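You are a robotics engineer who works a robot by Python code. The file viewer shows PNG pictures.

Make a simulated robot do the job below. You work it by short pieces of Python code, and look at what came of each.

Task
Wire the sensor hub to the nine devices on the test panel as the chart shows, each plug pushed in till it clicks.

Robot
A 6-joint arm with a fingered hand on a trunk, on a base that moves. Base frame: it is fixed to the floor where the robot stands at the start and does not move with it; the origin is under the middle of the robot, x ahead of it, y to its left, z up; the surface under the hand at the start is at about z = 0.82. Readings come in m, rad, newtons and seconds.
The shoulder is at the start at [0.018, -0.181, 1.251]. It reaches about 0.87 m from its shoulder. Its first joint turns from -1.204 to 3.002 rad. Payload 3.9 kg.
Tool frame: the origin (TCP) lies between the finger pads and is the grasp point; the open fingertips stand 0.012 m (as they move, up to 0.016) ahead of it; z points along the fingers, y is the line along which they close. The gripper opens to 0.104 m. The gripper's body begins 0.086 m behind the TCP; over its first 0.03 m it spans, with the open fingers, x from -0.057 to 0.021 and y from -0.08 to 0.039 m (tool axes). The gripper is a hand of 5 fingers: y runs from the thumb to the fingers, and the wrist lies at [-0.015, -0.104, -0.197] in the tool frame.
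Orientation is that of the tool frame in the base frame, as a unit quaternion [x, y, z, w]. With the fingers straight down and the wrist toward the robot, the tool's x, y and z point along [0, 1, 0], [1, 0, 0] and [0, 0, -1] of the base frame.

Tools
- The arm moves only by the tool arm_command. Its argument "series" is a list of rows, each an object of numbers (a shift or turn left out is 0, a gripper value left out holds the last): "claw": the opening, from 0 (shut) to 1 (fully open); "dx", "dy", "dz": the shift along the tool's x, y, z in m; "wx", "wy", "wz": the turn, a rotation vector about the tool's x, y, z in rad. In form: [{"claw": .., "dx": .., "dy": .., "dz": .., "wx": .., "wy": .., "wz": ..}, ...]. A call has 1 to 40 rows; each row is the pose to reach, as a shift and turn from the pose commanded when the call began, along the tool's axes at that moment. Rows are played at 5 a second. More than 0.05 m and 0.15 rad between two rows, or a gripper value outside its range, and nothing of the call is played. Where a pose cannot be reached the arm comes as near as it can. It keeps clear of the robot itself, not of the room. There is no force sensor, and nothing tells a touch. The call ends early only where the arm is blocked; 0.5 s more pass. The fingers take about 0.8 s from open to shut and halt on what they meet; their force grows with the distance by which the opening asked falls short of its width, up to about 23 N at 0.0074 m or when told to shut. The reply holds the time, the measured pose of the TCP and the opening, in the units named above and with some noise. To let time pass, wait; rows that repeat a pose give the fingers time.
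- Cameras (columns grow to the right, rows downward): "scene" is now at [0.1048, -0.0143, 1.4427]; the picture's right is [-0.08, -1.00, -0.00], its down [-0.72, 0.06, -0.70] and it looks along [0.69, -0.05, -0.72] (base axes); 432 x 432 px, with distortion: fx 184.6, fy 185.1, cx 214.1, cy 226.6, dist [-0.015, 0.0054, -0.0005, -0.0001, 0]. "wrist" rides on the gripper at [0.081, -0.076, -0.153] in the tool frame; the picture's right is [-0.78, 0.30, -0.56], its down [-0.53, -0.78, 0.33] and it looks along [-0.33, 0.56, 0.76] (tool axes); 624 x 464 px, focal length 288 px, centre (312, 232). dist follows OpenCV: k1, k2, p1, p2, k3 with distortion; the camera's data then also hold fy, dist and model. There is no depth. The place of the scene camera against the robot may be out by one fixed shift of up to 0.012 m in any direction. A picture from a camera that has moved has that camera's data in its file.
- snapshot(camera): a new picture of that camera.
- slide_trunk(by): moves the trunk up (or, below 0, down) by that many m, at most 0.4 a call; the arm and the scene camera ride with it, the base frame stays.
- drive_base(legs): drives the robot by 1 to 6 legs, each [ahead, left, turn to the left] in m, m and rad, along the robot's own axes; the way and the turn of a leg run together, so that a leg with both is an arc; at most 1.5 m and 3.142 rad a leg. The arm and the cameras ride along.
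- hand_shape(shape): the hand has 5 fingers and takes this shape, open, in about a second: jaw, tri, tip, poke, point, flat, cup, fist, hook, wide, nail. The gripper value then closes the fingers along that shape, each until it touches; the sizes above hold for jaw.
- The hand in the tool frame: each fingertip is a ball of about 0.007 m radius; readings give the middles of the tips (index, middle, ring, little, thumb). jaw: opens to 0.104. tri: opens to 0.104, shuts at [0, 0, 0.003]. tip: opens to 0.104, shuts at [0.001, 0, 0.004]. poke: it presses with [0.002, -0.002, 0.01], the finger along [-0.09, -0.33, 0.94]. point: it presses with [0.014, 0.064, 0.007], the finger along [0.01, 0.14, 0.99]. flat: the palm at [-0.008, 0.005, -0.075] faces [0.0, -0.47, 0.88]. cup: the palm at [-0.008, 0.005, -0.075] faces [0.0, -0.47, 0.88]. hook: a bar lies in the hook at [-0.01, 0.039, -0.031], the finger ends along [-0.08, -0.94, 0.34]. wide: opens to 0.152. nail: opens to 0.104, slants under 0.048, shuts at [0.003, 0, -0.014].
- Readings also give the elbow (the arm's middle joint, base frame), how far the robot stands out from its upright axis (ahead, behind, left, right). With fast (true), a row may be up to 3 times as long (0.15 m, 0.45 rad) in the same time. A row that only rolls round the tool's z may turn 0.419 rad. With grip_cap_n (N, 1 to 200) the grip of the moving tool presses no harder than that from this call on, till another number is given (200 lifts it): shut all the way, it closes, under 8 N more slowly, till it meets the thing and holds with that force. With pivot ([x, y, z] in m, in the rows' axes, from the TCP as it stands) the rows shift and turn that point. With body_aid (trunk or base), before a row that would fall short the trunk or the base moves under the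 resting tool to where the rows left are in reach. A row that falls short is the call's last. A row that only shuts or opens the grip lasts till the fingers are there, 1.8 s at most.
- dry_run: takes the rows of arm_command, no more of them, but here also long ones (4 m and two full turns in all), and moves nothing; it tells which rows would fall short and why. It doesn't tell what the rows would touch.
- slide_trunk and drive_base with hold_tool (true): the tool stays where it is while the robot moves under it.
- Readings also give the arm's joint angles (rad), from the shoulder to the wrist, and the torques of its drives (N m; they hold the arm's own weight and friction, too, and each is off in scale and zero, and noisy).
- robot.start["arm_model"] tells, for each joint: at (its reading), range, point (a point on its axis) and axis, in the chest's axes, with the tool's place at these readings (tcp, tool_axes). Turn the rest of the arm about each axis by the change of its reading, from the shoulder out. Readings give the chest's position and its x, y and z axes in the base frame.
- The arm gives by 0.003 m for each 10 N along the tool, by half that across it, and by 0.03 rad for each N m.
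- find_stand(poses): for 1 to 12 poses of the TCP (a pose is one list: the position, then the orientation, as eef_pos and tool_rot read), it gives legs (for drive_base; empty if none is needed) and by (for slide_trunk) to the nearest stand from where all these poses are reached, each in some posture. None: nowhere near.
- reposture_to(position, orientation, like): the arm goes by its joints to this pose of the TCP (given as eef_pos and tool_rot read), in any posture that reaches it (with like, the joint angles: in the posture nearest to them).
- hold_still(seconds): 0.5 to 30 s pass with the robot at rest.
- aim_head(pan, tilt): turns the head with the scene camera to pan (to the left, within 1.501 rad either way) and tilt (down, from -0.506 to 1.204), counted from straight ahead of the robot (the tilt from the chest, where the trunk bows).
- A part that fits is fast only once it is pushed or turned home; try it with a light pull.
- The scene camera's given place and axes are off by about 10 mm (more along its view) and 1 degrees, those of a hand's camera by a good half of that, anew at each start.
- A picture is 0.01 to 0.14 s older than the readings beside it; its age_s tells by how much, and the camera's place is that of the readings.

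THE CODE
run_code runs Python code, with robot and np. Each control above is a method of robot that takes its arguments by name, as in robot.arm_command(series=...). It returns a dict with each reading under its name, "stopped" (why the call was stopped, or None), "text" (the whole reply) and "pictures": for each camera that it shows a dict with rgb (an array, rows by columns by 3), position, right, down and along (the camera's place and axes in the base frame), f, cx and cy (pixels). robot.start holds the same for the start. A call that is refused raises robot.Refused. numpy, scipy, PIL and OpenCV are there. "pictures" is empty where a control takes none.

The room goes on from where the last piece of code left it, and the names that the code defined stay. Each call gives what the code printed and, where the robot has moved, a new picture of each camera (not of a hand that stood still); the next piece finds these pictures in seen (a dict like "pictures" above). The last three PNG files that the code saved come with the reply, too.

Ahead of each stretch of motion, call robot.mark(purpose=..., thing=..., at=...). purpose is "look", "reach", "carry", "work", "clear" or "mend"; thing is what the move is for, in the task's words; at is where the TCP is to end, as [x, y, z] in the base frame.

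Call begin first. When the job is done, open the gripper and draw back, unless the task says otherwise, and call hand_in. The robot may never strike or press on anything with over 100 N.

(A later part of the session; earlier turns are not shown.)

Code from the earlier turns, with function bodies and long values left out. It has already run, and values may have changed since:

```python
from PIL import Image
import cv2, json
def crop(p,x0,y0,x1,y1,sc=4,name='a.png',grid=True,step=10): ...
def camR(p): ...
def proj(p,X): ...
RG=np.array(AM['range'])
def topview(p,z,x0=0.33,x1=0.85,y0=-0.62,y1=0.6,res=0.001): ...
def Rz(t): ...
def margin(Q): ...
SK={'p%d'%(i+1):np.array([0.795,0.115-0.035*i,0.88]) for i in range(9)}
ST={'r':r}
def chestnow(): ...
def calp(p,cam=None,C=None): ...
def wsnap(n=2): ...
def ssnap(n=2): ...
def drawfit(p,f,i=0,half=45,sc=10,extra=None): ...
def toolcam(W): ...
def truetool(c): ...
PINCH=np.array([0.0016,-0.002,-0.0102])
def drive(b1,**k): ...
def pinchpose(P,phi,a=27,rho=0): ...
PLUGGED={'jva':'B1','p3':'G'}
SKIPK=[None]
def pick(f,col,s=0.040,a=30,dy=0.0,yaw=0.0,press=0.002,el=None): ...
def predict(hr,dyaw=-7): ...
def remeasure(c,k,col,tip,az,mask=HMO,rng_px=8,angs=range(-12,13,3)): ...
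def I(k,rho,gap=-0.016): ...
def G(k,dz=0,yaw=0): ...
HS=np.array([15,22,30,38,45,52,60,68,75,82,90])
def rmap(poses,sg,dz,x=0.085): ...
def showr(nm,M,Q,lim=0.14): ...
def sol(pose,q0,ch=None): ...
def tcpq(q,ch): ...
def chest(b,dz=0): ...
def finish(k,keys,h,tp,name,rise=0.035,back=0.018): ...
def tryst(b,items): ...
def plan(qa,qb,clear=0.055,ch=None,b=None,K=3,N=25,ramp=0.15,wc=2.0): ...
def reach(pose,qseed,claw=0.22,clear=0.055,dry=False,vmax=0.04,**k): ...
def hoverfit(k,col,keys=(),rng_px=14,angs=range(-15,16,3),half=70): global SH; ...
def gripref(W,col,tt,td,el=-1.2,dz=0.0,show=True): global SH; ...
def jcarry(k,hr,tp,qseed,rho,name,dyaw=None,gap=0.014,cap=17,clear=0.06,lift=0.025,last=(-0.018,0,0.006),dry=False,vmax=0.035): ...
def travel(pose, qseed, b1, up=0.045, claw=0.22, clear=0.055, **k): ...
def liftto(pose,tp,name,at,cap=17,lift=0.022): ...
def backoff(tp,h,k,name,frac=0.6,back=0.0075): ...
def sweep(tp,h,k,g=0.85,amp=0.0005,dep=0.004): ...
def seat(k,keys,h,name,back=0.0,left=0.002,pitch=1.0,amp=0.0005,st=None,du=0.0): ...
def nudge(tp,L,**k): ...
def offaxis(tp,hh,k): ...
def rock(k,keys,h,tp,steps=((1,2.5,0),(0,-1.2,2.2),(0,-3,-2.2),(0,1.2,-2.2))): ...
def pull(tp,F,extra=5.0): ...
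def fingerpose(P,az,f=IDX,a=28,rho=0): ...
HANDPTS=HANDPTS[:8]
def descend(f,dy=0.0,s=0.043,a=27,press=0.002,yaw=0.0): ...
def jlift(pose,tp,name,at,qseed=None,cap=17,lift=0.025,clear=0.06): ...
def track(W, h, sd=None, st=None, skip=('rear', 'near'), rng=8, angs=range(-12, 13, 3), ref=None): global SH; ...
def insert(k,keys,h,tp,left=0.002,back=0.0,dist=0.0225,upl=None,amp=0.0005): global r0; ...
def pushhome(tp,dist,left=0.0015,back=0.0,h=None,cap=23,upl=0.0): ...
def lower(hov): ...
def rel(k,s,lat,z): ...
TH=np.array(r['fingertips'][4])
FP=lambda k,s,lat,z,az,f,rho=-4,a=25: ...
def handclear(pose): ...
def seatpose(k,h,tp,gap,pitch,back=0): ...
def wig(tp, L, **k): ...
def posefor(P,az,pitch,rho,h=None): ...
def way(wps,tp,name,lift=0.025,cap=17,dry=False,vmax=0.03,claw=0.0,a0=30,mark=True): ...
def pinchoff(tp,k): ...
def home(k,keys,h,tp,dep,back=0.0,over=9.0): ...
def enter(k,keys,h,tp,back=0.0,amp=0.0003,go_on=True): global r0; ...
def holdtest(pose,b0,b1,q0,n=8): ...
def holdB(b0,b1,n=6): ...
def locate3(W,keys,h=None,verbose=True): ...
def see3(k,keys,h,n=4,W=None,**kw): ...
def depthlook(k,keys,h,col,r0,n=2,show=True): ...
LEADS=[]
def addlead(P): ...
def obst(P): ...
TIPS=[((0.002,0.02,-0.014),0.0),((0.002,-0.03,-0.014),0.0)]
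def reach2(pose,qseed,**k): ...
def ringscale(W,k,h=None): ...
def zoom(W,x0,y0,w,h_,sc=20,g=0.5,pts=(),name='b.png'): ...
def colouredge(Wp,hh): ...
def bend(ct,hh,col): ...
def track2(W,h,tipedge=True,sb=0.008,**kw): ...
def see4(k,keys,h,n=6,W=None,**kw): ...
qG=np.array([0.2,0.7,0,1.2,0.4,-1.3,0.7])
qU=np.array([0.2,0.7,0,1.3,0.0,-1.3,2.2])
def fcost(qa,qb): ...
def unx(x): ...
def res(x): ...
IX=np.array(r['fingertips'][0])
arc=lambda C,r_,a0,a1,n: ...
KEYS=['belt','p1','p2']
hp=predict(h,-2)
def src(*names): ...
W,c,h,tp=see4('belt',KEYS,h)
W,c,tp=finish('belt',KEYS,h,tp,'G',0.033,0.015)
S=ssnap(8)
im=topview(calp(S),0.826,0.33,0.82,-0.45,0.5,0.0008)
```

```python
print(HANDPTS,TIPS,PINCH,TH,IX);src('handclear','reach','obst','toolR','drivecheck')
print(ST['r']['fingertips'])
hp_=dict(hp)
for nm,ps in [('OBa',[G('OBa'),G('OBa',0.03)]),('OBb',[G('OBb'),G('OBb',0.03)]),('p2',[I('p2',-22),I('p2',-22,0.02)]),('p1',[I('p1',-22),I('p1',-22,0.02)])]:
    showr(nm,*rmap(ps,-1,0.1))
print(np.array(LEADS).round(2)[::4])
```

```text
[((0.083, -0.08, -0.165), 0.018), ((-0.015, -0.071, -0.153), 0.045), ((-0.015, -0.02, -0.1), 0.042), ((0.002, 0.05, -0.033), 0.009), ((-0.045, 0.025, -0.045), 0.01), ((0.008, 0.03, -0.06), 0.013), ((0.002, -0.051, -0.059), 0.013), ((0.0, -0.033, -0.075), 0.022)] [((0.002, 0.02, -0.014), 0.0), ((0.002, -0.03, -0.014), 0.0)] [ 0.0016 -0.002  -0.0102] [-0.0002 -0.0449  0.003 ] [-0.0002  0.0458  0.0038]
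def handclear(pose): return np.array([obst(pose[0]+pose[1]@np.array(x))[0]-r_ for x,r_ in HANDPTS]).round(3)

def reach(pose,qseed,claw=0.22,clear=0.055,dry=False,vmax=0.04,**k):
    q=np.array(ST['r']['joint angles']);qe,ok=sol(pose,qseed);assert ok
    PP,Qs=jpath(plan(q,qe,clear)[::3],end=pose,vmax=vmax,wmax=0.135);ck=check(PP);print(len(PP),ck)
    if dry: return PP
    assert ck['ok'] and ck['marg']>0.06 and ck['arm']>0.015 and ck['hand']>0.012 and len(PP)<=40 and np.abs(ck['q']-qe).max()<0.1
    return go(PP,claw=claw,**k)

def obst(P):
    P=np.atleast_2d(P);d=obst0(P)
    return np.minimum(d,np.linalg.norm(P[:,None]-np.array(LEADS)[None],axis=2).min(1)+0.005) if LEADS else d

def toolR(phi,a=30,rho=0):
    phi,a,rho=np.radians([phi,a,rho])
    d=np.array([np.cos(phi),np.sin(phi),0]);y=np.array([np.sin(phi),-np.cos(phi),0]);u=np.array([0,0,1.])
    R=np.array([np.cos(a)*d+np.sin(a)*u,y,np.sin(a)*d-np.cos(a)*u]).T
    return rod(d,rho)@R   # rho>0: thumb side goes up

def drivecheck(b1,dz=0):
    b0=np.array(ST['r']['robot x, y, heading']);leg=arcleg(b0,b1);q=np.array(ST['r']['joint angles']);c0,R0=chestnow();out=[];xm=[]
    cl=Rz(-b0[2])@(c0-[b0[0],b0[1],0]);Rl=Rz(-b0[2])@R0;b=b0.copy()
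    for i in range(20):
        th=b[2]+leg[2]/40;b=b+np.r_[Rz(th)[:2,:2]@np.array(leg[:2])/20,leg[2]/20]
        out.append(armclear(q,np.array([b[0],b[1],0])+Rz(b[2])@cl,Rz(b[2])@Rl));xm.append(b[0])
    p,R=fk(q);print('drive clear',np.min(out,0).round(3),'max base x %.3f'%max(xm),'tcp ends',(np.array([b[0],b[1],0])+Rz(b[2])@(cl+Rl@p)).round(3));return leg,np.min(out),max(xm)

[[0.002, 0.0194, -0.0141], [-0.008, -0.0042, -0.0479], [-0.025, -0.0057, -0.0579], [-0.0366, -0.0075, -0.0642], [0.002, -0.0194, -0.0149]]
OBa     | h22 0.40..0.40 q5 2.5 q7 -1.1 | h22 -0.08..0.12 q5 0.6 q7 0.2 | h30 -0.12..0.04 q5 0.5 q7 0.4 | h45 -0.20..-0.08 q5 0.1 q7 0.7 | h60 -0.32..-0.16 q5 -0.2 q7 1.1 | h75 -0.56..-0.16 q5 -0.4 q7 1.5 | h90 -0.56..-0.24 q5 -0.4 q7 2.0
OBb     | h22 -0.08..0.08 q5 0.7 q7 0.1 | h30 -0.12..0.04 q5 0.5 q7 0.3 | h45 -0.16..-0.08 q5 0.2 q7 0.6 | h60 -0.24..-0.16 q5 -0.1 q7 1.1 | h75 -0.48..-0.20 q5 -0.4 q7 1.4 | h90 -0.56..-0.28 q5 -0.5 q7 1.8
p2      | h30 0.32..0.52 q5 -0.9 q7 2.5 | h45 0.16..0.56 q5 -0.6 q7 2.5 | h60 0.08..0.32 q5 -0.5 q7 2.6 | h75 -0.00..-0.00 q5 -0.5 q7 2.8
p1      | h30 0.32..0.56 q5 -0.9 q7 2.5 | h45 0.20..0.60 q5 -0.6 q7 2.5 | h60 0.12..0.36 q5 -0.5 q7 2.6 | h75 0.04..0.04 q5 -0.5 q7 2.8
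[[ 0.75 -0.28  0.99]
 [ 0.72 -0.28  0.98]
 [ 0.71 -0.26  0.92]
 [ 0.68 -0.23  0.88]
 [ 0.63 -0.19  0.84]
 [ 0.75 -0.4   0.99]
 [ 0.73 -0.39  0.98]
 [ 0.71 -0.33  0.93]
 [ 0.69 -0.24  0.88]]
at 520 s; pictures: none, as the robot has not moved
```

```python
print(HS,RG.round(2).tolist());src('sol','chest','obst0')
for b in [(0.09,0.278,25.5),(0.085,0.2,22),(0.085,0.12,22),(0.085,0.08,22),(0.085,0.2,10),(0.085,0.278,0),(0.085,0.2,0),(0.0,0.2,22),(0.0,0.1,22),(0.0,0.2,10),(0.085,0.1,30)]:
    b=np.array([b[0],b[1],np.radians(b[2])]);q=tryst(b,[(G('OBa',0.03),qG),(G('OBa'),qG)]);print('    ',q.round(2))
```

```text
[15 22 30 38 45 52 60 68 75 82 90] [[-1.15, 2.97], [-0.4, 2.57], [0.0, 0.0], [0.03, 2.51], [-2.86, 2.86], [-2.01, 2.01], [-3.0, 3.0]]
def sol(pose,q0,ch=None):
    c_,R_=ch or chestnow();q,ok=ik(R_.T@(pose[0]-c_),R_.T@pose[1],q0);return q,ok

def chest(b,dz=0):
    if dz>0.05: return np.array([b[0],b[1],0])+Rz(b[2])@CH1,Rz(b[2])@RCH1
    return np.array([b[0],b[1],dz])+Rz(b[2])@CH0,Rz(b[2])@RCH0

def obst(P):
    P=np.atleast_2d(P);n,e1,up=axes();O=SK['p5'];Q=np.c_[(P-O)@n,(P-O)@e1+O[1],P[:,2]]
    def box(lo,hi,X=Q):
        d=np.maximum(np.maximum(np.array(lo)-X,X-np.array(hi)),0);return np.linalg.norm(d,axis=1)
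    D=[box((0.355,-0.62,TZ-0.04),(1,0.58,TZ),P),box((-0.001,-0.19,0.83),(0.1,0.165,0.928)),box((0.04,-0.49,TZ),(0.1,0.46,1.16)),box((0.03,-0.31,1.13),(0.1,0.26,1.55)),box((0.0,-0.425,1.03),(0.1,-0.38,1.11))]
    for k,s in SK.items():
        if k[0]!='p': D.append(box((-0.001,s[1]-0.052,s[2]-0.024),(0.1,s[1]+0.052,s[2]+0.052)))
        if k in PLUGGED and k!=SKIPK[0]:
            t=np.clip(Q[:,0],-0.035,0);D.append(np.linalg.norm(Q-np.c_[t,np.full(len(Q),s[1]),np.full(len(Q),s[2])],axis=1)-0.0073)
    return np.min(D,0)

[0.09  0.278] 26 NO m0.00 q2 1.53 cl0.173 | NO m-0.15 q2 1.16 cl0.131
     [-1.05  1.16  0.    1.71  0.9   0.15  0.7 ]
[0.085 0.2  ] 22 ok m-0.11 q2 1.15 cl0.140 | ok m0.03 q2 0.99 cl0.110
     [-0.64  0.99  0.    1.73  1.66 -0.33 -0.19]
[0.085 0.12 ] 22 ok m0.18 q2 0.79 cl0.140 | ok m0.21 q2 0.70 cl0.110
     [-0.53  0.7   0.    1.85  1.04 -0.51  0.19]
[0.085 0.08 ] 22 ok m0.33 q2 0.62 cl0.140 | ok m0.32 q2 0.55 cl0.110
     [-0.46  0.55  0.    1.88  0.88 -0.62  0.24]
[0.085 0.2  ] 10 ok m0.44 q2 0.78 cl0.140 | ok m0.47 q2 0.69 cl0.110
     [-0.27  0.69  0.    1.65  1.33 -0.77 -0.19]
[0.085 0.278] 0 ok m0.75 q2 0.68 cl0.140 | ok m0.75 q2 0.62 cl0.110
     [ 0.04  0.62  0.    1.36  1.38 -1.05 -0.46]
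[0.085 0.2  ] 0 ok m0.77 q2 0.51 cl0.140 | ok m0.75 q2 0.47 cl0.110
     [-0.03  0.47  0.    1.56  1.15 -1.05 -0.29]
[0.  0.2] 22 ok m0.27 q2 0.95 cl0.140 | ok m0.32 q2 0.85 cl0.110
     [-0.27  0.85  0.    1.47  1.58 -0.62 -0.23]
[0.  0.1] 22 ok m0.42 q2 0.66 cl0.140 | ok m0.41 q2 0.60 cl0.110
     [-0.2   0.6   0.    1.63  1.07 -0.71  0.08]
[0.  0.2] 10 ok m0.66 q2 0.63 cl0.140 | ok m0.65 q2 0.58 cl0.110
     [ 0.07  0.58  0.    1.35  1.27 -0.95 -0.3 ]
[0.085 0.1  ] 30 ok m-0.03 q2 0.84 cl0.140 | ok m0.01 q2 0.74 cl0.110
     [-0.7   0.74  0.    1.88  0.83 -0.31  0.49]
at 520 s; pictures: none, as the robot has not moved
```

```python
print({k:v for k,v in ST['r'].items() if k not in('pictures','text')})
print({k:v for k,v in robot.start.items() if k not in('pictures','text','arm_model')})
print(robot.start['text'][:1500])
```

```text
{'stopped': None, 'time_s': 519.8, 'eef_pos': [0.7488, -0.0153, 1.0085], 'tool_rot': [0.971, -0.036, 0.224, -0.081], 'finger_gap': 0.0241, 'shape': 'nail', 'fingertips': [[0.002, 0.0194, -0.0141], [-0.008, -0.0042, -0.0479], [-0.025, -0.0057, -0.0579], [-0.0366, -0.0075, -0.0642], [0.002, -0.0194, -0.0149]], 'joint angles': [0.333, 0.572, 0.0, 1.529, -0.058, -1.712, 2.08], 'joint torques': [12.23, 10.89, -0.35, 5.88, -1.18, 0.1, 0.05], 'elbow': [0.363, 0.0065, 1.0969], "joints allow a turn about the tool's z of": [0.873, -1.92], 'trunk travel left (down, up)': [-0.454, 0.003], 'robot x, y, heading': [0.0899, 0.2781, 0.445], 'stands out': [0.494, 0.315, 0.284, 0.605], 'chest position': [0.0645, 0.2569, 1.35], 'chest axes': [[0.8992, 0.4375, -0.0007], [-0.4375, 0.8992, 0.0035], [0.0022, -0.0029, 1.0]], 'head pan, tilt': [-0.75, 0.78]}
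{'stopped': None, 'time_s': 0.0, 'eef_pos': [0.3953, -0.5039, 1.2632], 'tool_rot': [0.707, 0.707, 0.0, -0.001], 'finger_gap': 0.1035, 'shape': 'jaw', 'fingertips': [[0.0053, 0.0578, 0.0033], [-0.0108, 0.0593, 0.003], [-0.0282, 0.0584, 0.0001], [-0.0437, 0.057, -0.0187], [0.0005, -0.0594, 0.0018]], 'joint angles': [0.689, 1.578, 0.0, 1.864, 1.578, -1.583, 0.291], 'joint torques': [7.47, 12.35, -0.46, -0.15, -0.81, 0.67, 0.12], 'elbow': [0.04, -0.5123, 1.2688], 'trunk travel left (down, up)': [-0.354, 0.103], 'robot x, y, heading': [-0.0031, 0.0002, 0.001], 'stands out': [0.471, 0.284, 0.284, 0.577], 'chest position': [-0.022, -0.0049, 1.2504], 'chest axes': [[0.9996, 0.0001, -0.0294], [0.0, 1.0, 0.0042], [0.0294, -0.0042, 0.9996]], 'head pan, tilt': [-0.08, 0.771]}
time_s: 0.0
eef_pos: [0.3953, -0.5039, 1.2632]
tool_rot: [0.707, 0.707, 0.0, -0.001]
finger_gap: 0.1035
shape: jaw
fingertips: [[0.0053, 0.0578, 0.0033], [-0.0108, 0.0593, 0.003], [-0.0282, 0.0584, 0.0001], [-0.0437, 0.057, -0.0187], [0.0005, -0.0594, 0.0018]]
joint angles: [0.689, 1.578, 0.0, 1.864, 1.578, -1.583, 0.291]
joint torques: [7.47, 12.35, -0.46, -0.15, -0.81, 0.67, 0.12]
elbow: [0.04, -0.5123, 1.2688]
trunk travel left (down, up): [-0.354, 0.103]
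robot x, y, heading: [-0.0031, 0.0002, 0.001]
stands out: [0.471, 0.284, 0.284, 0.577]
chest position: [-0.022, -0.0049, 1.2504]
chest axes: [[0.9996, 0.0001, -0.0294], [0.0, 1.0, 0.0042], [0.0294, -0.0042, 0.9996]]
head pan, tilt: [-0.08, 0.771]
at 520 s; pictures: none, as the robot has not moved
```

```python
addlead([(0.75,-0.012,0.987),(0.72,-0.012,0.985),(0.69,-0.015,0.96),(0.675,-0.02,0.91),(0.67,-0.02,0.86)])
cS=calp(S)
for b in [(0.08,0.27,10),(0.08,0.26,8),(0.08,0.24,10)]:
    b=np.array([b[0],b[1],np.radians(b[2])]);q=tryst(b,[(G('OBa',0.075),qG),(G('OBa',0.03),qG),(G('OBa'),qG),(G('OBb'),qG)]);print('    ',q.round(2))
b1=np.array([0.082,0.26,np.radians(8)]);hov=G('OBa',0.03)
qe,ok=sol((hov[0]+[0,0,0.045],hov[1]),qG,chest(b1,0.1));pn=tcpq(qe,chestnow());PP=reach2(pn,qe,dry=True,clear=0.05)
print(np.array([p for p,R in PP]).round(3))
```

```text
[0.08 0.27] 10 ok m0.30 q2 1.12 cl0.185 | ok m0.43 q2 0.93 cl0.140 | ok m0.48 q2 0.83 cl0.110 | ok m0.44 q2 0.94 cl0.110
     [-0.38  0.94  0.    1.52  1.83 -0.74 -0.57]
[0.08 0.26] 8 ok m0.41 q2 1.02 cl0.185 | ok m0.50 q2 0.85 cl0.140 | ok m0.54 q2 0.77 cl0.110 | ok m0.49 q2 0.87 cl0.110
     [-0.32  0.87  0.    1.54  1.7  -0.79 -0.51]
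[0.08 0.24] 10 ok m0.32 q2 1.05 cl0.185 | ok m0.43 q2 0.87 cl0.140 | ok m0.47 q2 0.78 cl0.110 | ok m0.41 q2 0.88 cl0.110
     [-0.39  0.88  0.    1.61  1.69 -0.71 -0.45]
plan: short 0.000 len 0.27 z 0.889..1.022
25 {'ok': True, 'marg': np.float64(0.27), 'step': np.float64(0.16), 'arm': np.float64(0.119), 'hand': np.float64(0.035), 'q': array([-0.34,  1.02,  0.  ,  1.74,  1.62, -0.7 , -0.16])}
[[ 0.745 -0.013  1.01 ]
 [ 0.737 -0.009  1.013]
 [ 0.728 -0.005  1.016]
 [ 0.72  -0.001  1.018]
 [ 0.712  0.002  1.019]
 [ 0.705  0.006  1.02 ]
 [ 0.698  0.01   1.02 ]
 [ 0.692  0.014  1.019]
 [ 0.687  0.018  1.017]
 [ 0.682  0.022  1.015]
 [ 0.678  0.026  1.011]
 [ 0.675  0.03   1.007]
 [ 0.671  0.034  1.002]
 [ 0.669  0.039  0.995]
 [ 0.666  0.044  0.988]
 [ 0.662  0.049  0.978]
 [ 0.657  0.054  0.966]
 [ 0.651  0.06   0.952]
 [ 0.64   0.067  0.934]
 [ 0.626  0.074  0.917]
 [ 0.61   0.081  0.904]
 [ 0.595  0.087  0.896]
 [ 0.584  0.093  0.891]
 [ 0.577  0.095  0.889]
 [ 0.574  0.096  0.889]]
at 520 s; pictures: none, as the robot has not moved
```

```python
b1=np.array([0.086,0.272,np.radians(9)]);hov=G('OBa',0.03)
robot.mark(purpose='reach',thing='orange plug of the port 2 lead',at=G('OBa')[0].tolist())
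HANDPTS.extend(TIPS)
try: travel(hov,qG,b1,up=0.04,claw=0.22,clear=0.05)
finally: del HANDPTS[-2:]
lower(hov)
W,c,f=hoverfit('OBa','orange')
```

```text
via [0.571 0.075 0.884] [-0.4   1.08  0.    1.71  1.74 -0.64 -0.24]
plan: short 0.000 len 0.33 z 0.882..1.011
23 {'ok': True, 'marg': np.float64(0.18), 'step': np.float64(0.14), 'arm': np.float64(0.118), 'hand': np.float64(0.037), 'q': array([-0.4 ,  1.08,  0.  ,  1.71,  1.74, -0.64, -0.24])}
go n=23 err mm [-1.5 -0.2 -0.3] rot [ 2. -3. -6.] t 525.5 stop None p [0.5721, 0.0754, 0.8842] gap 0.0239 q [-0.401, 1.089, 0.0, 1.728, 1.714, -0.632, -0.204] base [0.0899, 0.2781, 0.445]
drive clear [0.144 0.065] max base x 0.090 tcp ends [ 0.491 -0.056  0.887]
t 527.1 stop None p [0.4921, -0.0611, 0.8847] gap 0.0239 q [-0.401, 1.087, 0.0, 1.73, 1.712, -0.632, -0.202] base [0.0885, 0.2655, 0.165]
{'ok': True, 'marg': np.float64(0.41), 'step': np.float64(0.11), 'arm': np.float64(0.14), 'hand': np.float64(0.033), 'q': array([-0.29,  0.91,  0.  ,  1.59,  1.63, -0.74, -0.31])}
go n=2 err mm [ 3.9 -1.4 -0.3] rot [-3. -2.  2.] t 528.3 stop None p [0.4874, -0.0551, 0.845] gap 0.0239 q [-0.325, 0.927, 0.0, 1.634, 1.618, -0.717, -0.278] base [0.0884, 0.2655, 0.165]
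rings {'p1': 0.0} e [ 0.2  0.7  0.5 -0.9  0.2  0.1]
plug [ 0.4805 -0.0209  0.8243] z30 0.8245 [106.4  -0.2] n 55 rms 0.18 sc 2364 | in tool mid [-12.1   3.7  16.2] [ 0.863 -0.024  0.505]
at 528 s; pictures: scene, wrist, a.png
```

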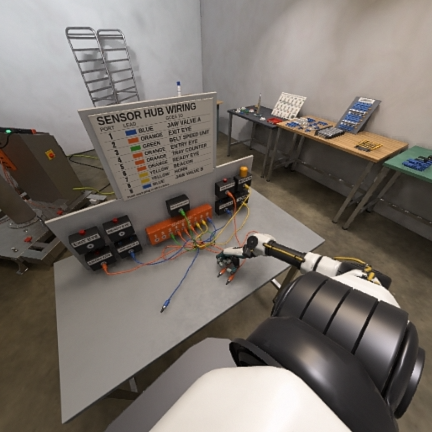

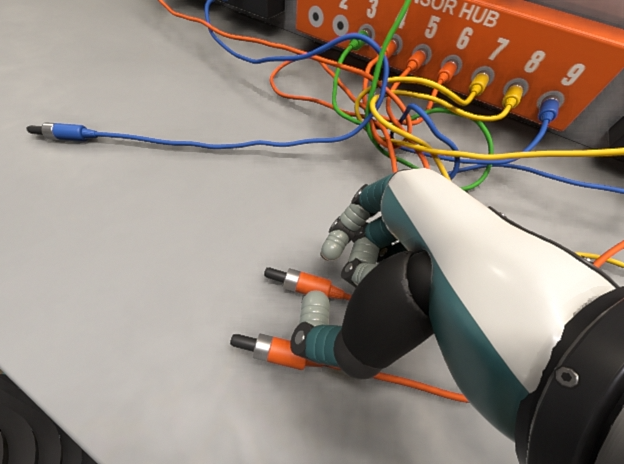

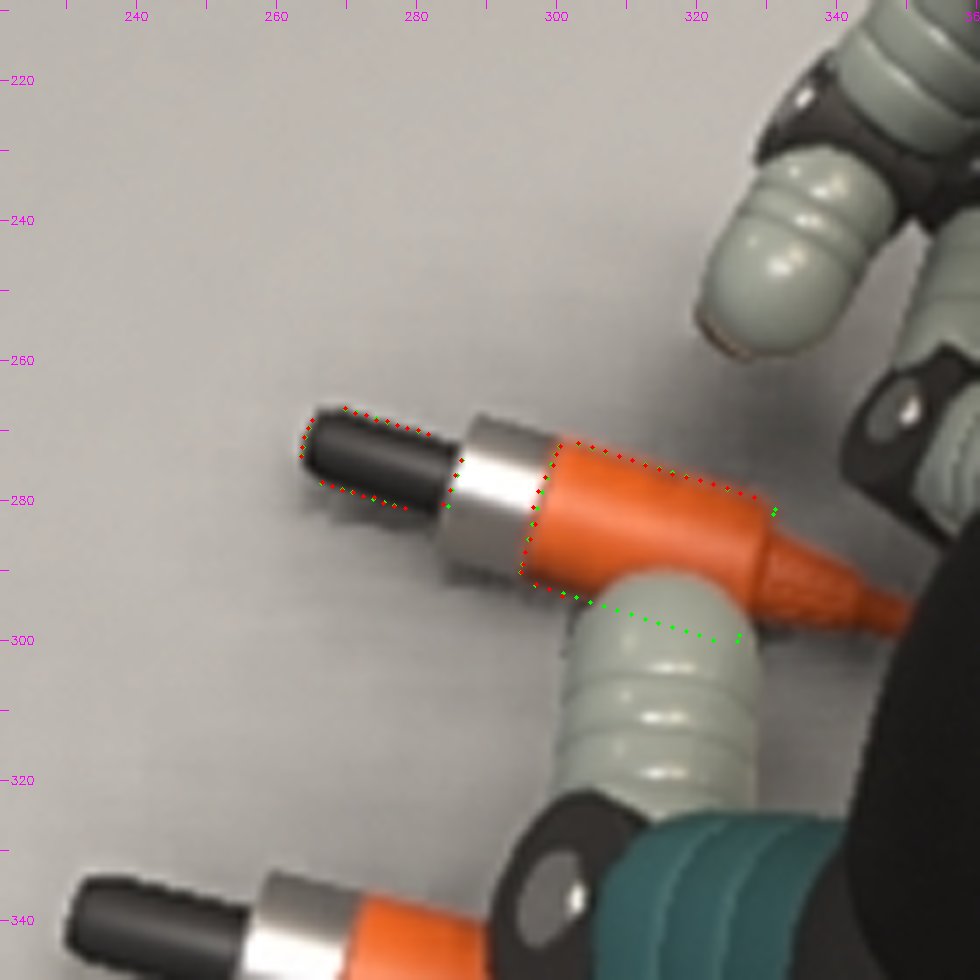

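```python
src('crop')
W=wsnap(6);S=ssnap(8);c=calp(W)
f2=remeasure(c,'OBb','orange',(0.432,-0.033),109);f3=remeasure(c,'B1a','blue',(0.474,0.245),117,rng_px=14)
d=f2['d'];nn=np.array([d[1],-d[0],0]);pin=f['tip']-0.041*f['d'];print('pinch to OBb axis',(pin-f2['tip'])@nn,(pin-f2['tip'])@d)
Image.fromarray(cv2.resize(W['rgb'][0:220,150:520],None,fx=3.2,fy=3.2,interpolation=cv2.INTER_CUBIC)).save('a.png')
Image.fromarray(cv2.resize(S['rgb'][180:320,80:270],None,fx=6,fy=6,interpolation=cv2.INTER_CUBIC)).save('b.png')
```

```text
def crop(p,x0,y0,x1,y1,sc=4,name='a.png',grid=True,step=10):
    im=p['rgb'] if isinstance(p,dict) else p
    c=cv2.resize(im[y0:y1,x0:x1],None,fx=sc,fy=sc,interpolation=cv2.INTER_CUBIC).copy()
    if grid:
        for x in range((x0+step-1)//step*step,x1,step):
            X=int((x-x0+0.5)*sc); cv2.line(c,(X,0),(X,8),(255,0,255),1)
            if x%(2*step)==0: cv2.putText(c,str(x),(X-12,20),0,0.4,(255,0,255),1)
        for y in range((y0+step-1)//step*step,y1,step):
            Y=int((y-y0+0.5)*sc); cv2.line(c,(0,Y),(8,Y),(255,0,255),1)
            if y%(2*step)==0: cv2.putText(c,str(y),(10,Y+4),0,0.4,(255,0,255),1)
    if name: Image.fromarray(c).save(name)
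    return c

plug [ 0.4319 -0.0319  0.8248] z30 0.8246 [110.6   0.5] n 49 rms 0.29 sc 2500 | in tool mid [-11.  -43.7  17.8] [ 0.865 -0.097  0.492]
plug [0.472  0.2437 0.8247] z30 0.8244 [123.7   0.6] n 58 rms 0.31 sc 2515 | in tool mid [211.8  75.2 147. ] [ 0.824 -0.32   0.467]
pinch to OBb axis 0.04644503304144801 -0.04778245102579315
at 528 s; pictures: a.png, b.png
```

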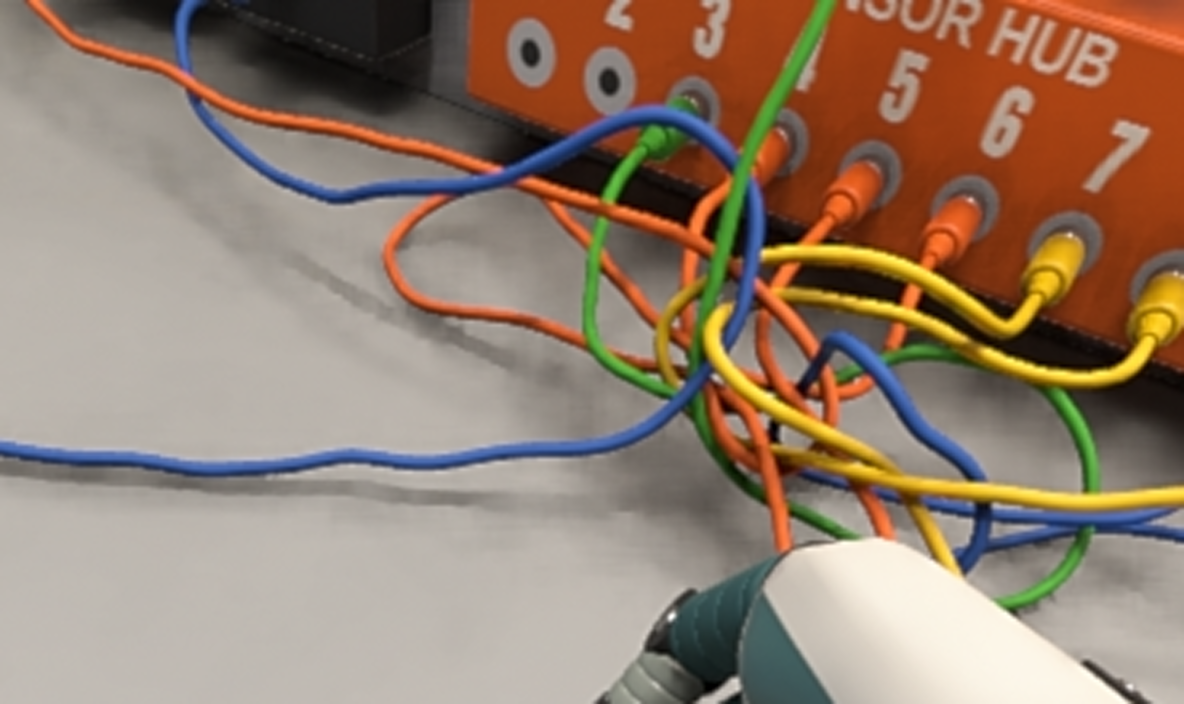

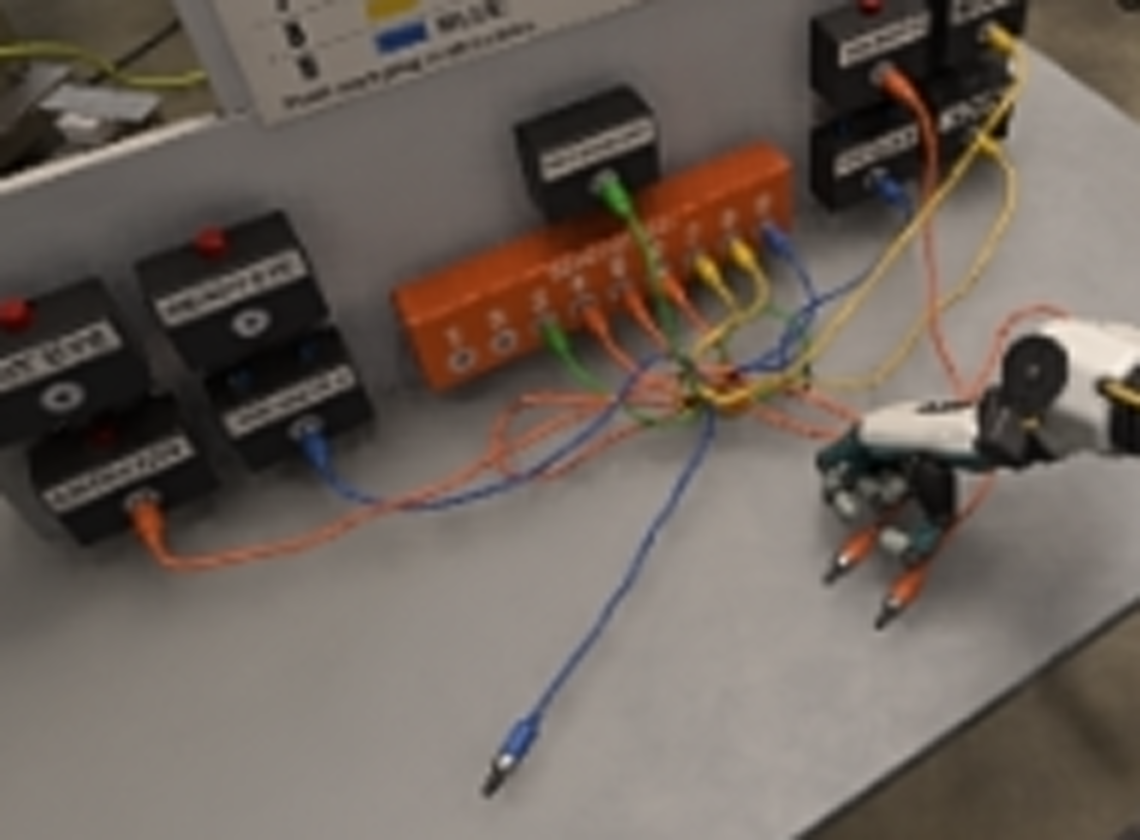

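```python
def rayof(c,uv):
    x=(uv[0]-c['cx'])/c['f'];y=(uv[1]-c['cy'])/c.get('fy',c['f'])
    if 'dist' in c:
        x0,y0=x,y;d=c['dist']
        for _ in range(5):
            r2=x*x+y*y;k=1+d[0]*r2+d[1]*r2*r2;x=x0/k;y=y0/k
    v=camR(c)@np.array([x,y,1.]);return v/np.linalg.norm(v)
def tripoly(cA,PA,cB,PB,z0=0.815,z1=1.02):
    PB=np.array(PB,float);D=np.concatenate([np.linspace(a,b,30) for a,b in zip(PB[:-1],PB[1:])]);out=[]
    for uv in PA:
        v=rayof(cA,uv);zs=np.linspace(z0,z1,200);X=cA['position']+np.outer((zs-cA['position'][2])/v[2],v)
        U=np.array([proj(cB,x) for x in X]).reshape(len(X),-1)[:,:2];e=np.linalg.norm(U[:,None]-D[None],axis=2).min(1);i=e.argmin();out.append(np.r_[X[i],e[i]])
    return np.array(out)
cS=calp(S)
sc=lambda L:[(x/6+80-0.42,y/6+180-0.42) for x,y in L];wc=lambda L:[(x/3.2+150-0.34,y/3.2-0.34) for x,y in L]
sB=sc([(315,455),(340,490),(380,503),(440,505),(500,490),(560,460),(610,415),(640,370),(665,355),(690,365)]);wB=wc([(190,90),(240,150),(330,195),(420,188),(500,178),(580,140),(660,112),(720,135)])
sO=sc([(150,535),(170,565),(240,560),(300,545),(380,508),(450,478),(520,445),(580,410),(640,390),(680,380)]);wO=wc([(80,45),(170,70),(240,115),(340,130),(450,160),(550,190),(650,222),(720,255)])
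print(tripoly(c,wB,cS,sB).round(3));print(tripoly(c,wO,cS,sO).round(3))
print(proj(cS,SK['p1']),proj(cS,SK['p2']),sc([(460,358),(503,342)]))
```

```text
[[0.682 0.214 0.859 0.019]
 [0.701 0.213 0.834 0.073]
 [0.66  0.132 0.857 0.114]
 [0.653 0.09  0.876 0.146]
 [0.656 0.064 0.886 0.148]
 [0.661 0.042 0.902 0.203]
 [0.663 0.021 0.914 0.153]
 [0.668 0.006 0.912 0.377]]
[[ 0.699  0.292  0.849  0.072]
 [ 0.691  0.233  0.858  0.117]
 [ 0.698  0.207  0.849  0.166]
 [ 0.683  0.145  0.867  0.147]
 [ 0.682  0.099  0.872  0.085]
 [ 0.679  0.059  0.877  0.035]
 [ 0.661  0.017  0.888  0.094]
 [ 0.665 -0.004  0.885  1.226]]
[157.1685 239.4652] [164.101  236.4167] [(156.2466666666667, 239.24666666666667), (163.41333333333333, 236.58)]
at 528 s; pictures: none, as the robot has not moved
```

```python
ct=toolcam(W)
crop(W,240,230,380,390,sc=6)
for nm,uv in [('thumb tip',(316,301)),('knuckle oval',(300,337)),('knuckle',(308,337))]:
    v=rayof(ct,uv)
    print(nm,[(ct['position']+v*(x-ct['position'][0])/v[0]).round(4) for x in (0.002,0.006,0.01)])
print(proj(ct,np.array([0.002,-0.0194,-0.0149])))
```

```text
thumb tip [array([ 0.002 , -0.0202, -0.0156]), array([ 0.006 , -0.0234, -0.0226]), array([ 0.01  , -0.0266, -0.0296])]
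knuckle oval [array([ 0.002 , -0.0407, -0.0109]), array([ 0.006 , -0.0428, -0.0181]), array([ 0.01  , -0.045 , -0.0254])]
knuckle [array([ 0.002 , -0.0411, -0.019 ]), array([ 0.006 , -0.0433, -0.0258]), array([ 0.01  , -0.0454, -0.0326])]
[315.6714 299.9635]
at 528 s; pictures: a.png
```

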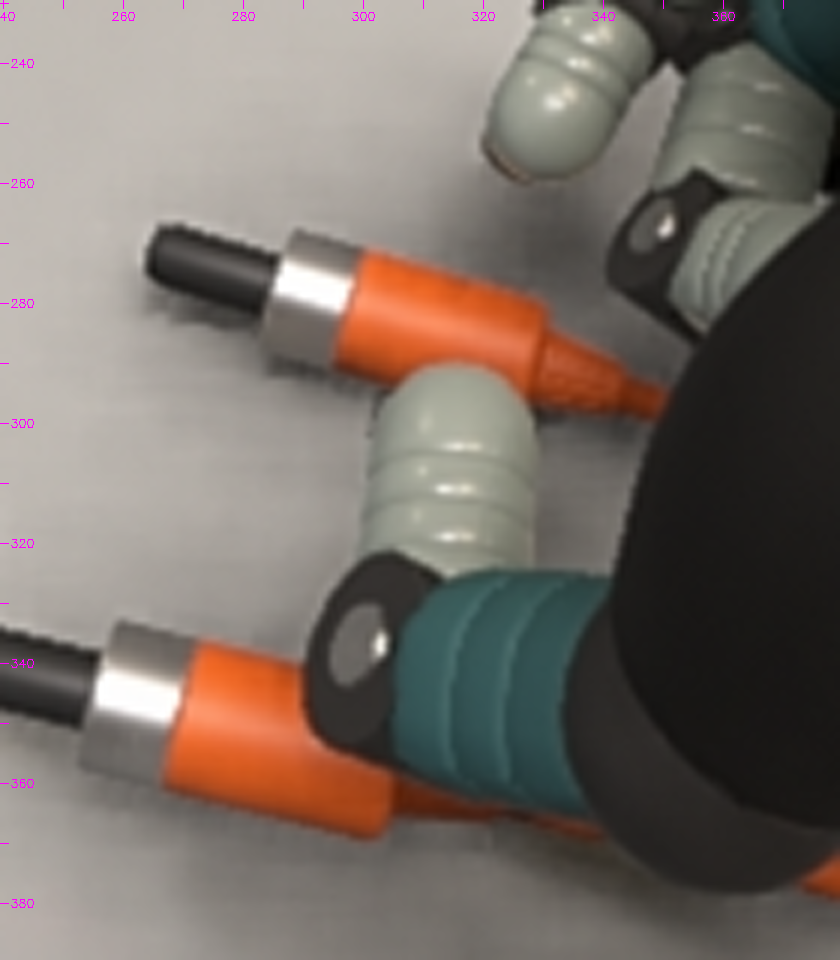

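```python
robot.mark(purpose='reach',thing='orange plug of the port 2 lead',at=G('OBa')[0].tolist())
hr,tp=pick(f,'orange',a=30,yaw=2,s=0.0412,press=0.002,dy=0.0008)
```

```text
go n=6 err mm [-2.6  0.6 -2.7] rot [ 4. -1. -0.] t 529.6 stop None p [0.4963, -0.0566, 0.8155] gap 0.024 q [-0.182, 0.806, 0.0, 1.454, 1.599, -0.86, -0.454] base [0.0884, 0.2655, 0.165]
  tips [0.002, 0.0194, -0.0141] [0.002, -0.0194, -0.0149] tq [4.82, 10.68, 0.18, 4.22, -0.12, 0.31, 0.03]
  F [ 1.5  2.6 -5.1]
closed gap 0.01 [0.0032, 0.0109, -0.0136] [0.0025, -0.0142, -0.0148]
in hand tip [39.2 -0.9  9.1] mid [ 6.1 -2.4 -9.4] yaw 2.2 tilt 29.3 n 52 rms 0.19 sd 0.7
ref tip [39.  -0.7  9.5] s 43.2 axis-tips [-1.1 -1.1  2. ] yaw 2.7 tilt 30.2 n 52 rms 0.17 sd [0.12 0.19 0.34]
  shape {'s1': 16.61, 's2': 25.26, 'rb': 7.42, 'rp': 3.9}
at 531 s; pictures: scene, wrist, a.png
```

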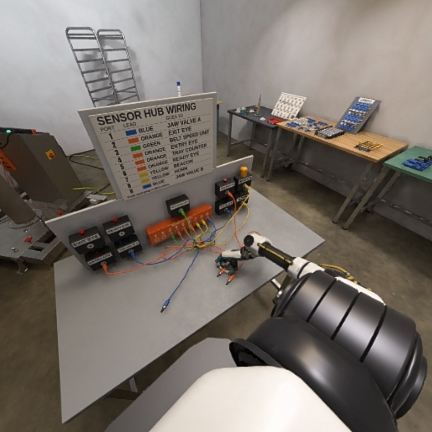

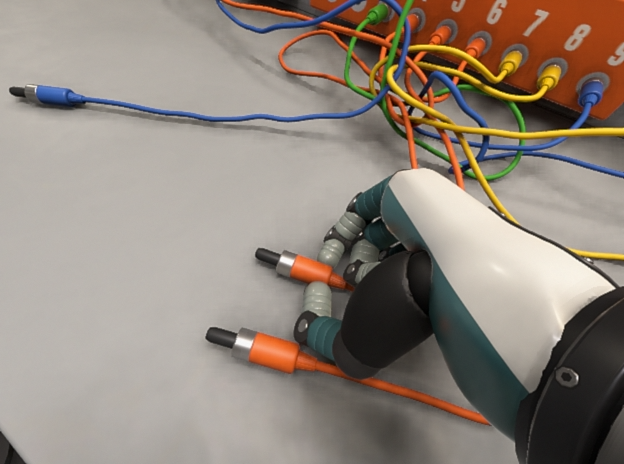

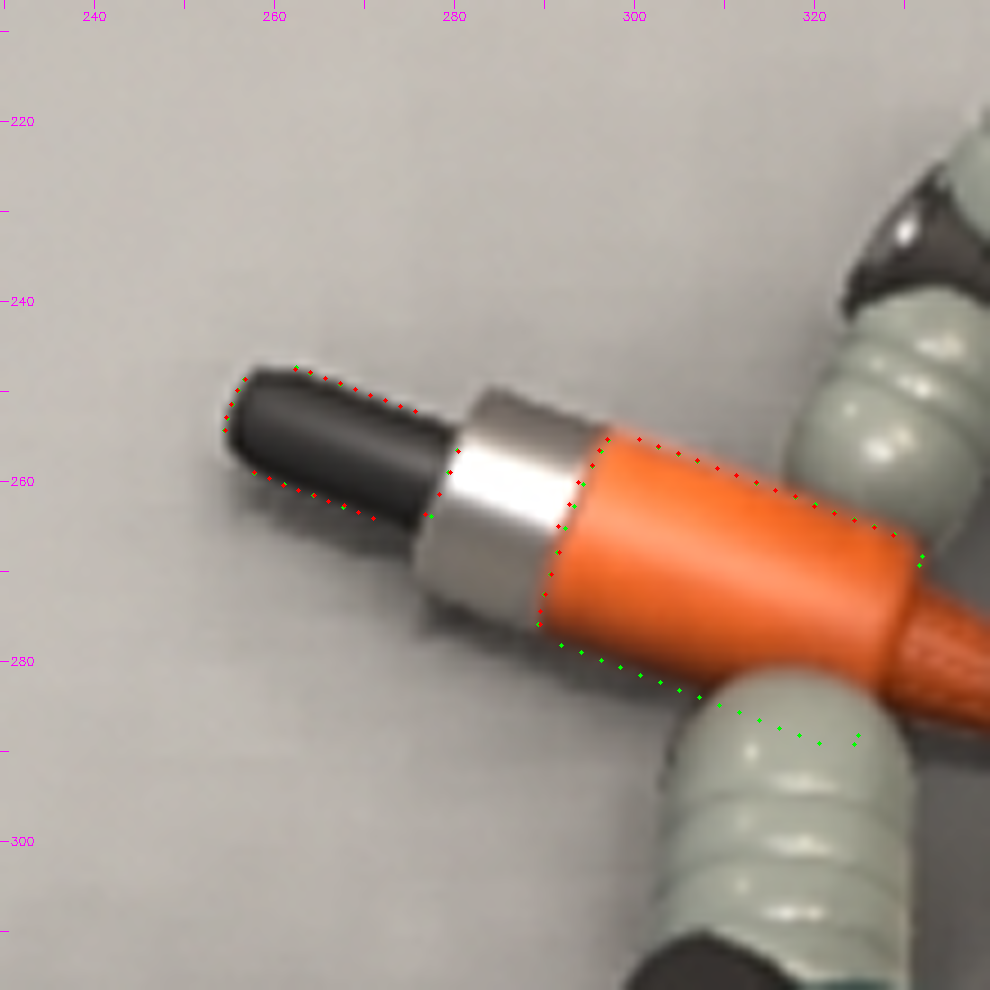

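```python
hp=predict(hr,-2.0)
for b in [(0.088,0.22,45),(0.088,0.26,40),(0.088,0.3,36),(0.088,0.33,33),(0.088,0.36,30),(0.088,0.38,28),(0.088,0.42,25),(0.088,0.46,22),(0.088,0.5,20)]:
    b=np.array([b[0],b[1],np.radians(b[2])]);q=tryst(b,[(I('p2',-22,0.03),qU),(I('p2',-22),qU),(G('B1a',0.04),qG),(G('B1a'),qG),(I('p1',-22,0.03),qU),(I('p1',-22),qU)])
for rho in(-14,-18,-22,-26):
    SKIPK[0]='p2';print(rho,handclear(I('p2',rho)));SKIPK[0]=None
```

```text
[0.088 0.22 ] 45 ok m0.42 q2 0.27 cl0.047 | ok m0.42 q2 0.30 cl0.047 | ok m0.15 q2 0.72 cl0.150 | ok m0.17 q2 0.60 cl0.110 | ok m0.40 q2 0.21 cl0.047 | ok m0.32 q2 0.25 cl0.048
[0.088 0.26 ] 40 ok m0.49 q2 0.26 cl0.046 | ok m0.40 q2 0.29 cl0.047 | ok m0.12 q2 0.80 cl0.150 | ok m0.18 q2 0.67 cl0.110 | ok m0.47 q2 0.20 cl0.046 | ok m0.32 q2 0.23 cl0.047
[0.088 0.3  ] 36 ok m0.54 q2 0.27 cl0.046 | ok m0.38 q2 0.29 cl0.046 | ok m0.08 q2 0.90 cl0.150 | ok m0.17 q2 0.76 cl0.110 | ok m0.53 q2 0.21 cl0.046 | ok m0.32 q2 0.24 cl0.047
[0.088 0.33 ] 33 ok m0.55 q2 0.28 cl0.045 | ok m0.35 q2 0.30 cl0.046 | ok m0.06 q2 0.98 cl0.150 | ok m0.18 q2 0.82 cl0.110 | ok m0.55 q2 0.22 cl0.045 | ok m0.30 q2 0.24 cl0.047
[0.088 0.36 ] 30 ok m0.57 q2 0.29 cl0.045 | ok m0.31 q2 0.30 cl0.046 | ok m0.06 q2 1.05 cl0.150 | ok m0.21 q2 0.86 cl0.110 | ok m0.56 q2 0.23 cl0.045 | ok m0.28 q2 0.24 cl0.046
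[0.088 0.38 ] 28 ok m0.58 q2 0.30 cl0.045 | ok m0.28 q2 0.30 cl0.046 | ok m0.09 q2 1.08 cl0.150 | ok m0.25 q2 0.89 cl0.110 | ok m0.56 q2 0.23 cl0.045 | ok m0.25 q2 0.25 cl0.046
[0.088 0.42 ] 25 ok m0.54 q2 0.32 cl0.045 | ok m0.20 q2 0.32 cl0.046 | ok m0.15 q2 1.14 cl0.150 | ok m0.31 q2 0.93 cl0.110 | ok m0.53 q2 0.26 cl0.045 | ok m0.20 q2 0.27 cl0.046
[0.088 0.46 ] 22 ok m0.47 q2 0.34 cl0.045 | ok m0.09 q2 0.34 cl0.047 | ok m0.28 q2 1.15 cl0.150 | ok m0.41 q2 0.95 cl0.110 | ok m0.49 q2 0.28 cl0.045 | ok m0.12 q2 0.29 cl0.047
[0.088 0.5  ] 20 ok m0.40 q2 0.38 cl0.045 | ok m-0.07 q2 0.37 cl0.049 | ok m0.39 q2 1.15 cl0.150 | ok m0.52 q2 0.97 cl0.110 | ok m0.44 q2 0.32 cl0.045 | ok m0.02 q2 0.32 cl0.048
-14 [0.013 0.065 0.042 0.016 0.035 0.033 0.034 0.036]
-18 [0.012 0.065 0.042 0.018 0.035 0.033 0.034 0.036]
-22 [0.012 0.065 0.042 0.021 0.036 0.033 0.034 0.036]
-26 [0.012 0.061 0.042 0.023 0.037 0.033 0.034 0.036]
at 531 s; pictures: none, as the robot has not moved
```

```python
b1=np.array([0.087,0.39,np.radians(27)])
r=way([((0.492,-0.068,0.895),86,0,0)],tp,'orange plug to port 2',lift=0.025,mark=False,dry=True)
robot.mark(purpose='carry',thing='orange plug to port 2',at=I('p2',-22,0.016)[0].tolist())
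r=way([((0.492,-0.068,0.895),86,0,0)],tp,'orange plug to port 2',lift=0.025,mark=False)
drive(b1)
W=wsnap(4);h=track2(W,hr);c=calp(W);tp=truetool(c)
Image.fromarray(drawfit(h['cW'],h,0,55,9)).save('a.png')
S=ssnap(6);Image.fromarray(topview(calp(S),0.826,0.33,0.82,-0.45,0.5,0.0008)).save('b.png')
```

```text
9 {'ok': True, 'marg': np.float64(0.05), 'step': np.float64(0.15), 'arm': np.float64(0.149), 'hand': np.float64(0.042), 'q': array([-0.58,  1.05,  0.  ,  1.86,  1.09, -0.35,  0.55])} q2max 1.07
9 {'ok': True, 'marg': np.float64(0.05), 'step': np.float64(0.15), 'arm': np.float64(0.149), 'hand': np.float64(0.042), 'q': array([-0.58,  1.05,  0.  ,  1.86,  1.09, -0.35,  0.55])} q2max 1.07
Traceback (most recent call last):
  File "code285", line 4, in <module>
    r=way([((0.492,-0.068,0.895),86,0,0)],tp,'orange plug to port 2',lift=0.025,mark=False)
  File "code215", line 9, in way
    assert ck['ok'] and ck['marg']>0.05 and ck['arm']>0.012 and ck['hand']>0.004 and len(PP)<=40 and np.abs(ck['q']-Q[-1]).max()<0.1
           ^^^^^^^^^^^^^^^^^^^^^^^^^^^^^^^^^^^^^^^^^^^^^^^^^^^^^^^^^^^^^^^^^^^^^^^^^^^^^^^^^^^^^^^^^^^^^^^^^^^^^^^^^^^^^^^^^^^^^^^^^
AssertionError
at 531 s; pictures: none, as the robot has not moved
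```

```python
b0=np.array(ST['r']['robot x, y, heading']);q=np.array(ST['r']['joint angles'])
def after(P): return (np.array([b1[0],b1[1],0])+Rz(b1[2]-b0[2])@(np.array(P)-[b0[0],b0[1],0])).round(3)
for w in [((0.505,-0.06,0.89),92,0,0),((0.515,-0.055,0.89),88,0,0),((0.51,-0.05,0.885),95,0,0),((0.515,-0.06,0.89),88,0,8),((0.515,-0.06,0.89),88,0,-8),((0.52,-0.06,0.89),88,-5,0)]:
    qq,ok=sol(pinchpose(w[0],w[1],30+w[2],w[3]),q);print(w,ok,round(margin(qq),2),qq.round(2),after(w[0]))
```

```text
((0.505, -0.06, 0.89), 92, 0, 0) True 0.2 [-0.44  1.    0.    1.79  1.33 -0.5   0.22] [0.582 0.205 0.89 ]
((0.515, -0.055, 0.89), 88, 0, 0) True 0.22 [-0.42  0.93  0.    1.8   1.16 -0.52  0.38] [0.59  0.213 0.89 ]
((0.51, -0.05, 0.885), 95, 0, 0) True 0.29 [-0.37  0.94  0.    1.76  1.36 -0.59  0.12] [0.584 0.216 0.885]
((0.515, -0.06, 0.89), 88, 0, 8) True 0.41 [-0.33  0.94  0.    1.77  1.21 -0.71  0.4 ] [0.592 0.208 0.89 ]
((0.515, -0.06, 0.89), 88, 0, -8) True 0.03 [-0.48  0.94  0.    1.8   1.19 -0.33  0.28] [0.592 0.208 0.89 ]
((0.52, -0.06, 0.89), 88, -5, 0) True 0.28 [-0.39  0.9   0.    1.82  0.99 -0.58  0.45] [0.597 0.21  0.89 ]
at 531 s; pictures: none, as the robot has not moved
```

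```python
robot.mark(purpose='carry',thing='orange plug to port 2',at=I('p2',-22,0.016)[0].tolist())
r=way([((0.512,-0.062,0.89),89,0,2)],tp,'orange plug to port 2',lift=0.025,mark=False)
drive(b1)
W=wsnap(4);h=track2(W,hr);c=calp(W);tp=truetool(c)
Image.fromarray(drawfit(h['cW'],h,0,55,9)).save('a.png')
S=ssnap(6);Image.fromarray(topview(calp(S),0.826,0.33,0.82,-0.45,0.5,0.0008)).save('b.png')
```

```text
7 {'ok': True, 'marg': np.float64(0.25), 'step': np.float64(0.16), 'arm': np.float64(0.153), 'hand': np.float64(0.045), 'q': array([-0.41,  0.97,  0.  ,  1.78,  1.23, -0.55,  0.34])} q2max 1.00
go n=7 err mm [-1.1  2.3 -1.3] rot [ 0. -2.  3.] t 532.9 stop None p [0.5148, -0.0606, 0.8816] gap 0.0088 q [-0.431, 0.993, 0.0, 1.808, 1.225, -0.532, 0.367] base [0.0884, 0.2655, 0.165]
drive clear [0.161 0.073] max base x 0.092 tcp ends [0.589 0.21  0.886]
t 535.0 stop None p [0.5901, 0.2085, 0.8817] gap 0.0088 q [-0.433, 0.993, 0.0, 1.808, 1.227, -0.531, 0.365] base [0.0823, 0.3945, 0.47]
track tip [39.  -1.7  9.3] s 43.0 axis-tips [-1.1 -1.4  2.1] yaw 1.7 tilt 29.9 n 52 rms 0.21 sd [0.12 0.16 0.29]
   tip off ref plane: free -0.2 used -0.2 (tip edges 5)
  with bend 7.5 (sd 0.05, bias -0.4) tip [38.9 -1.7  9.3] s 43.0 axis-tips [-1.1 -1.5  1.9] yaw 1.9 tilt 30.2 n 52 rms 0.20 sd [0.11 0.15 0.29]
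at 538 s; pictures: scene, wrist, a.png, b.png
```

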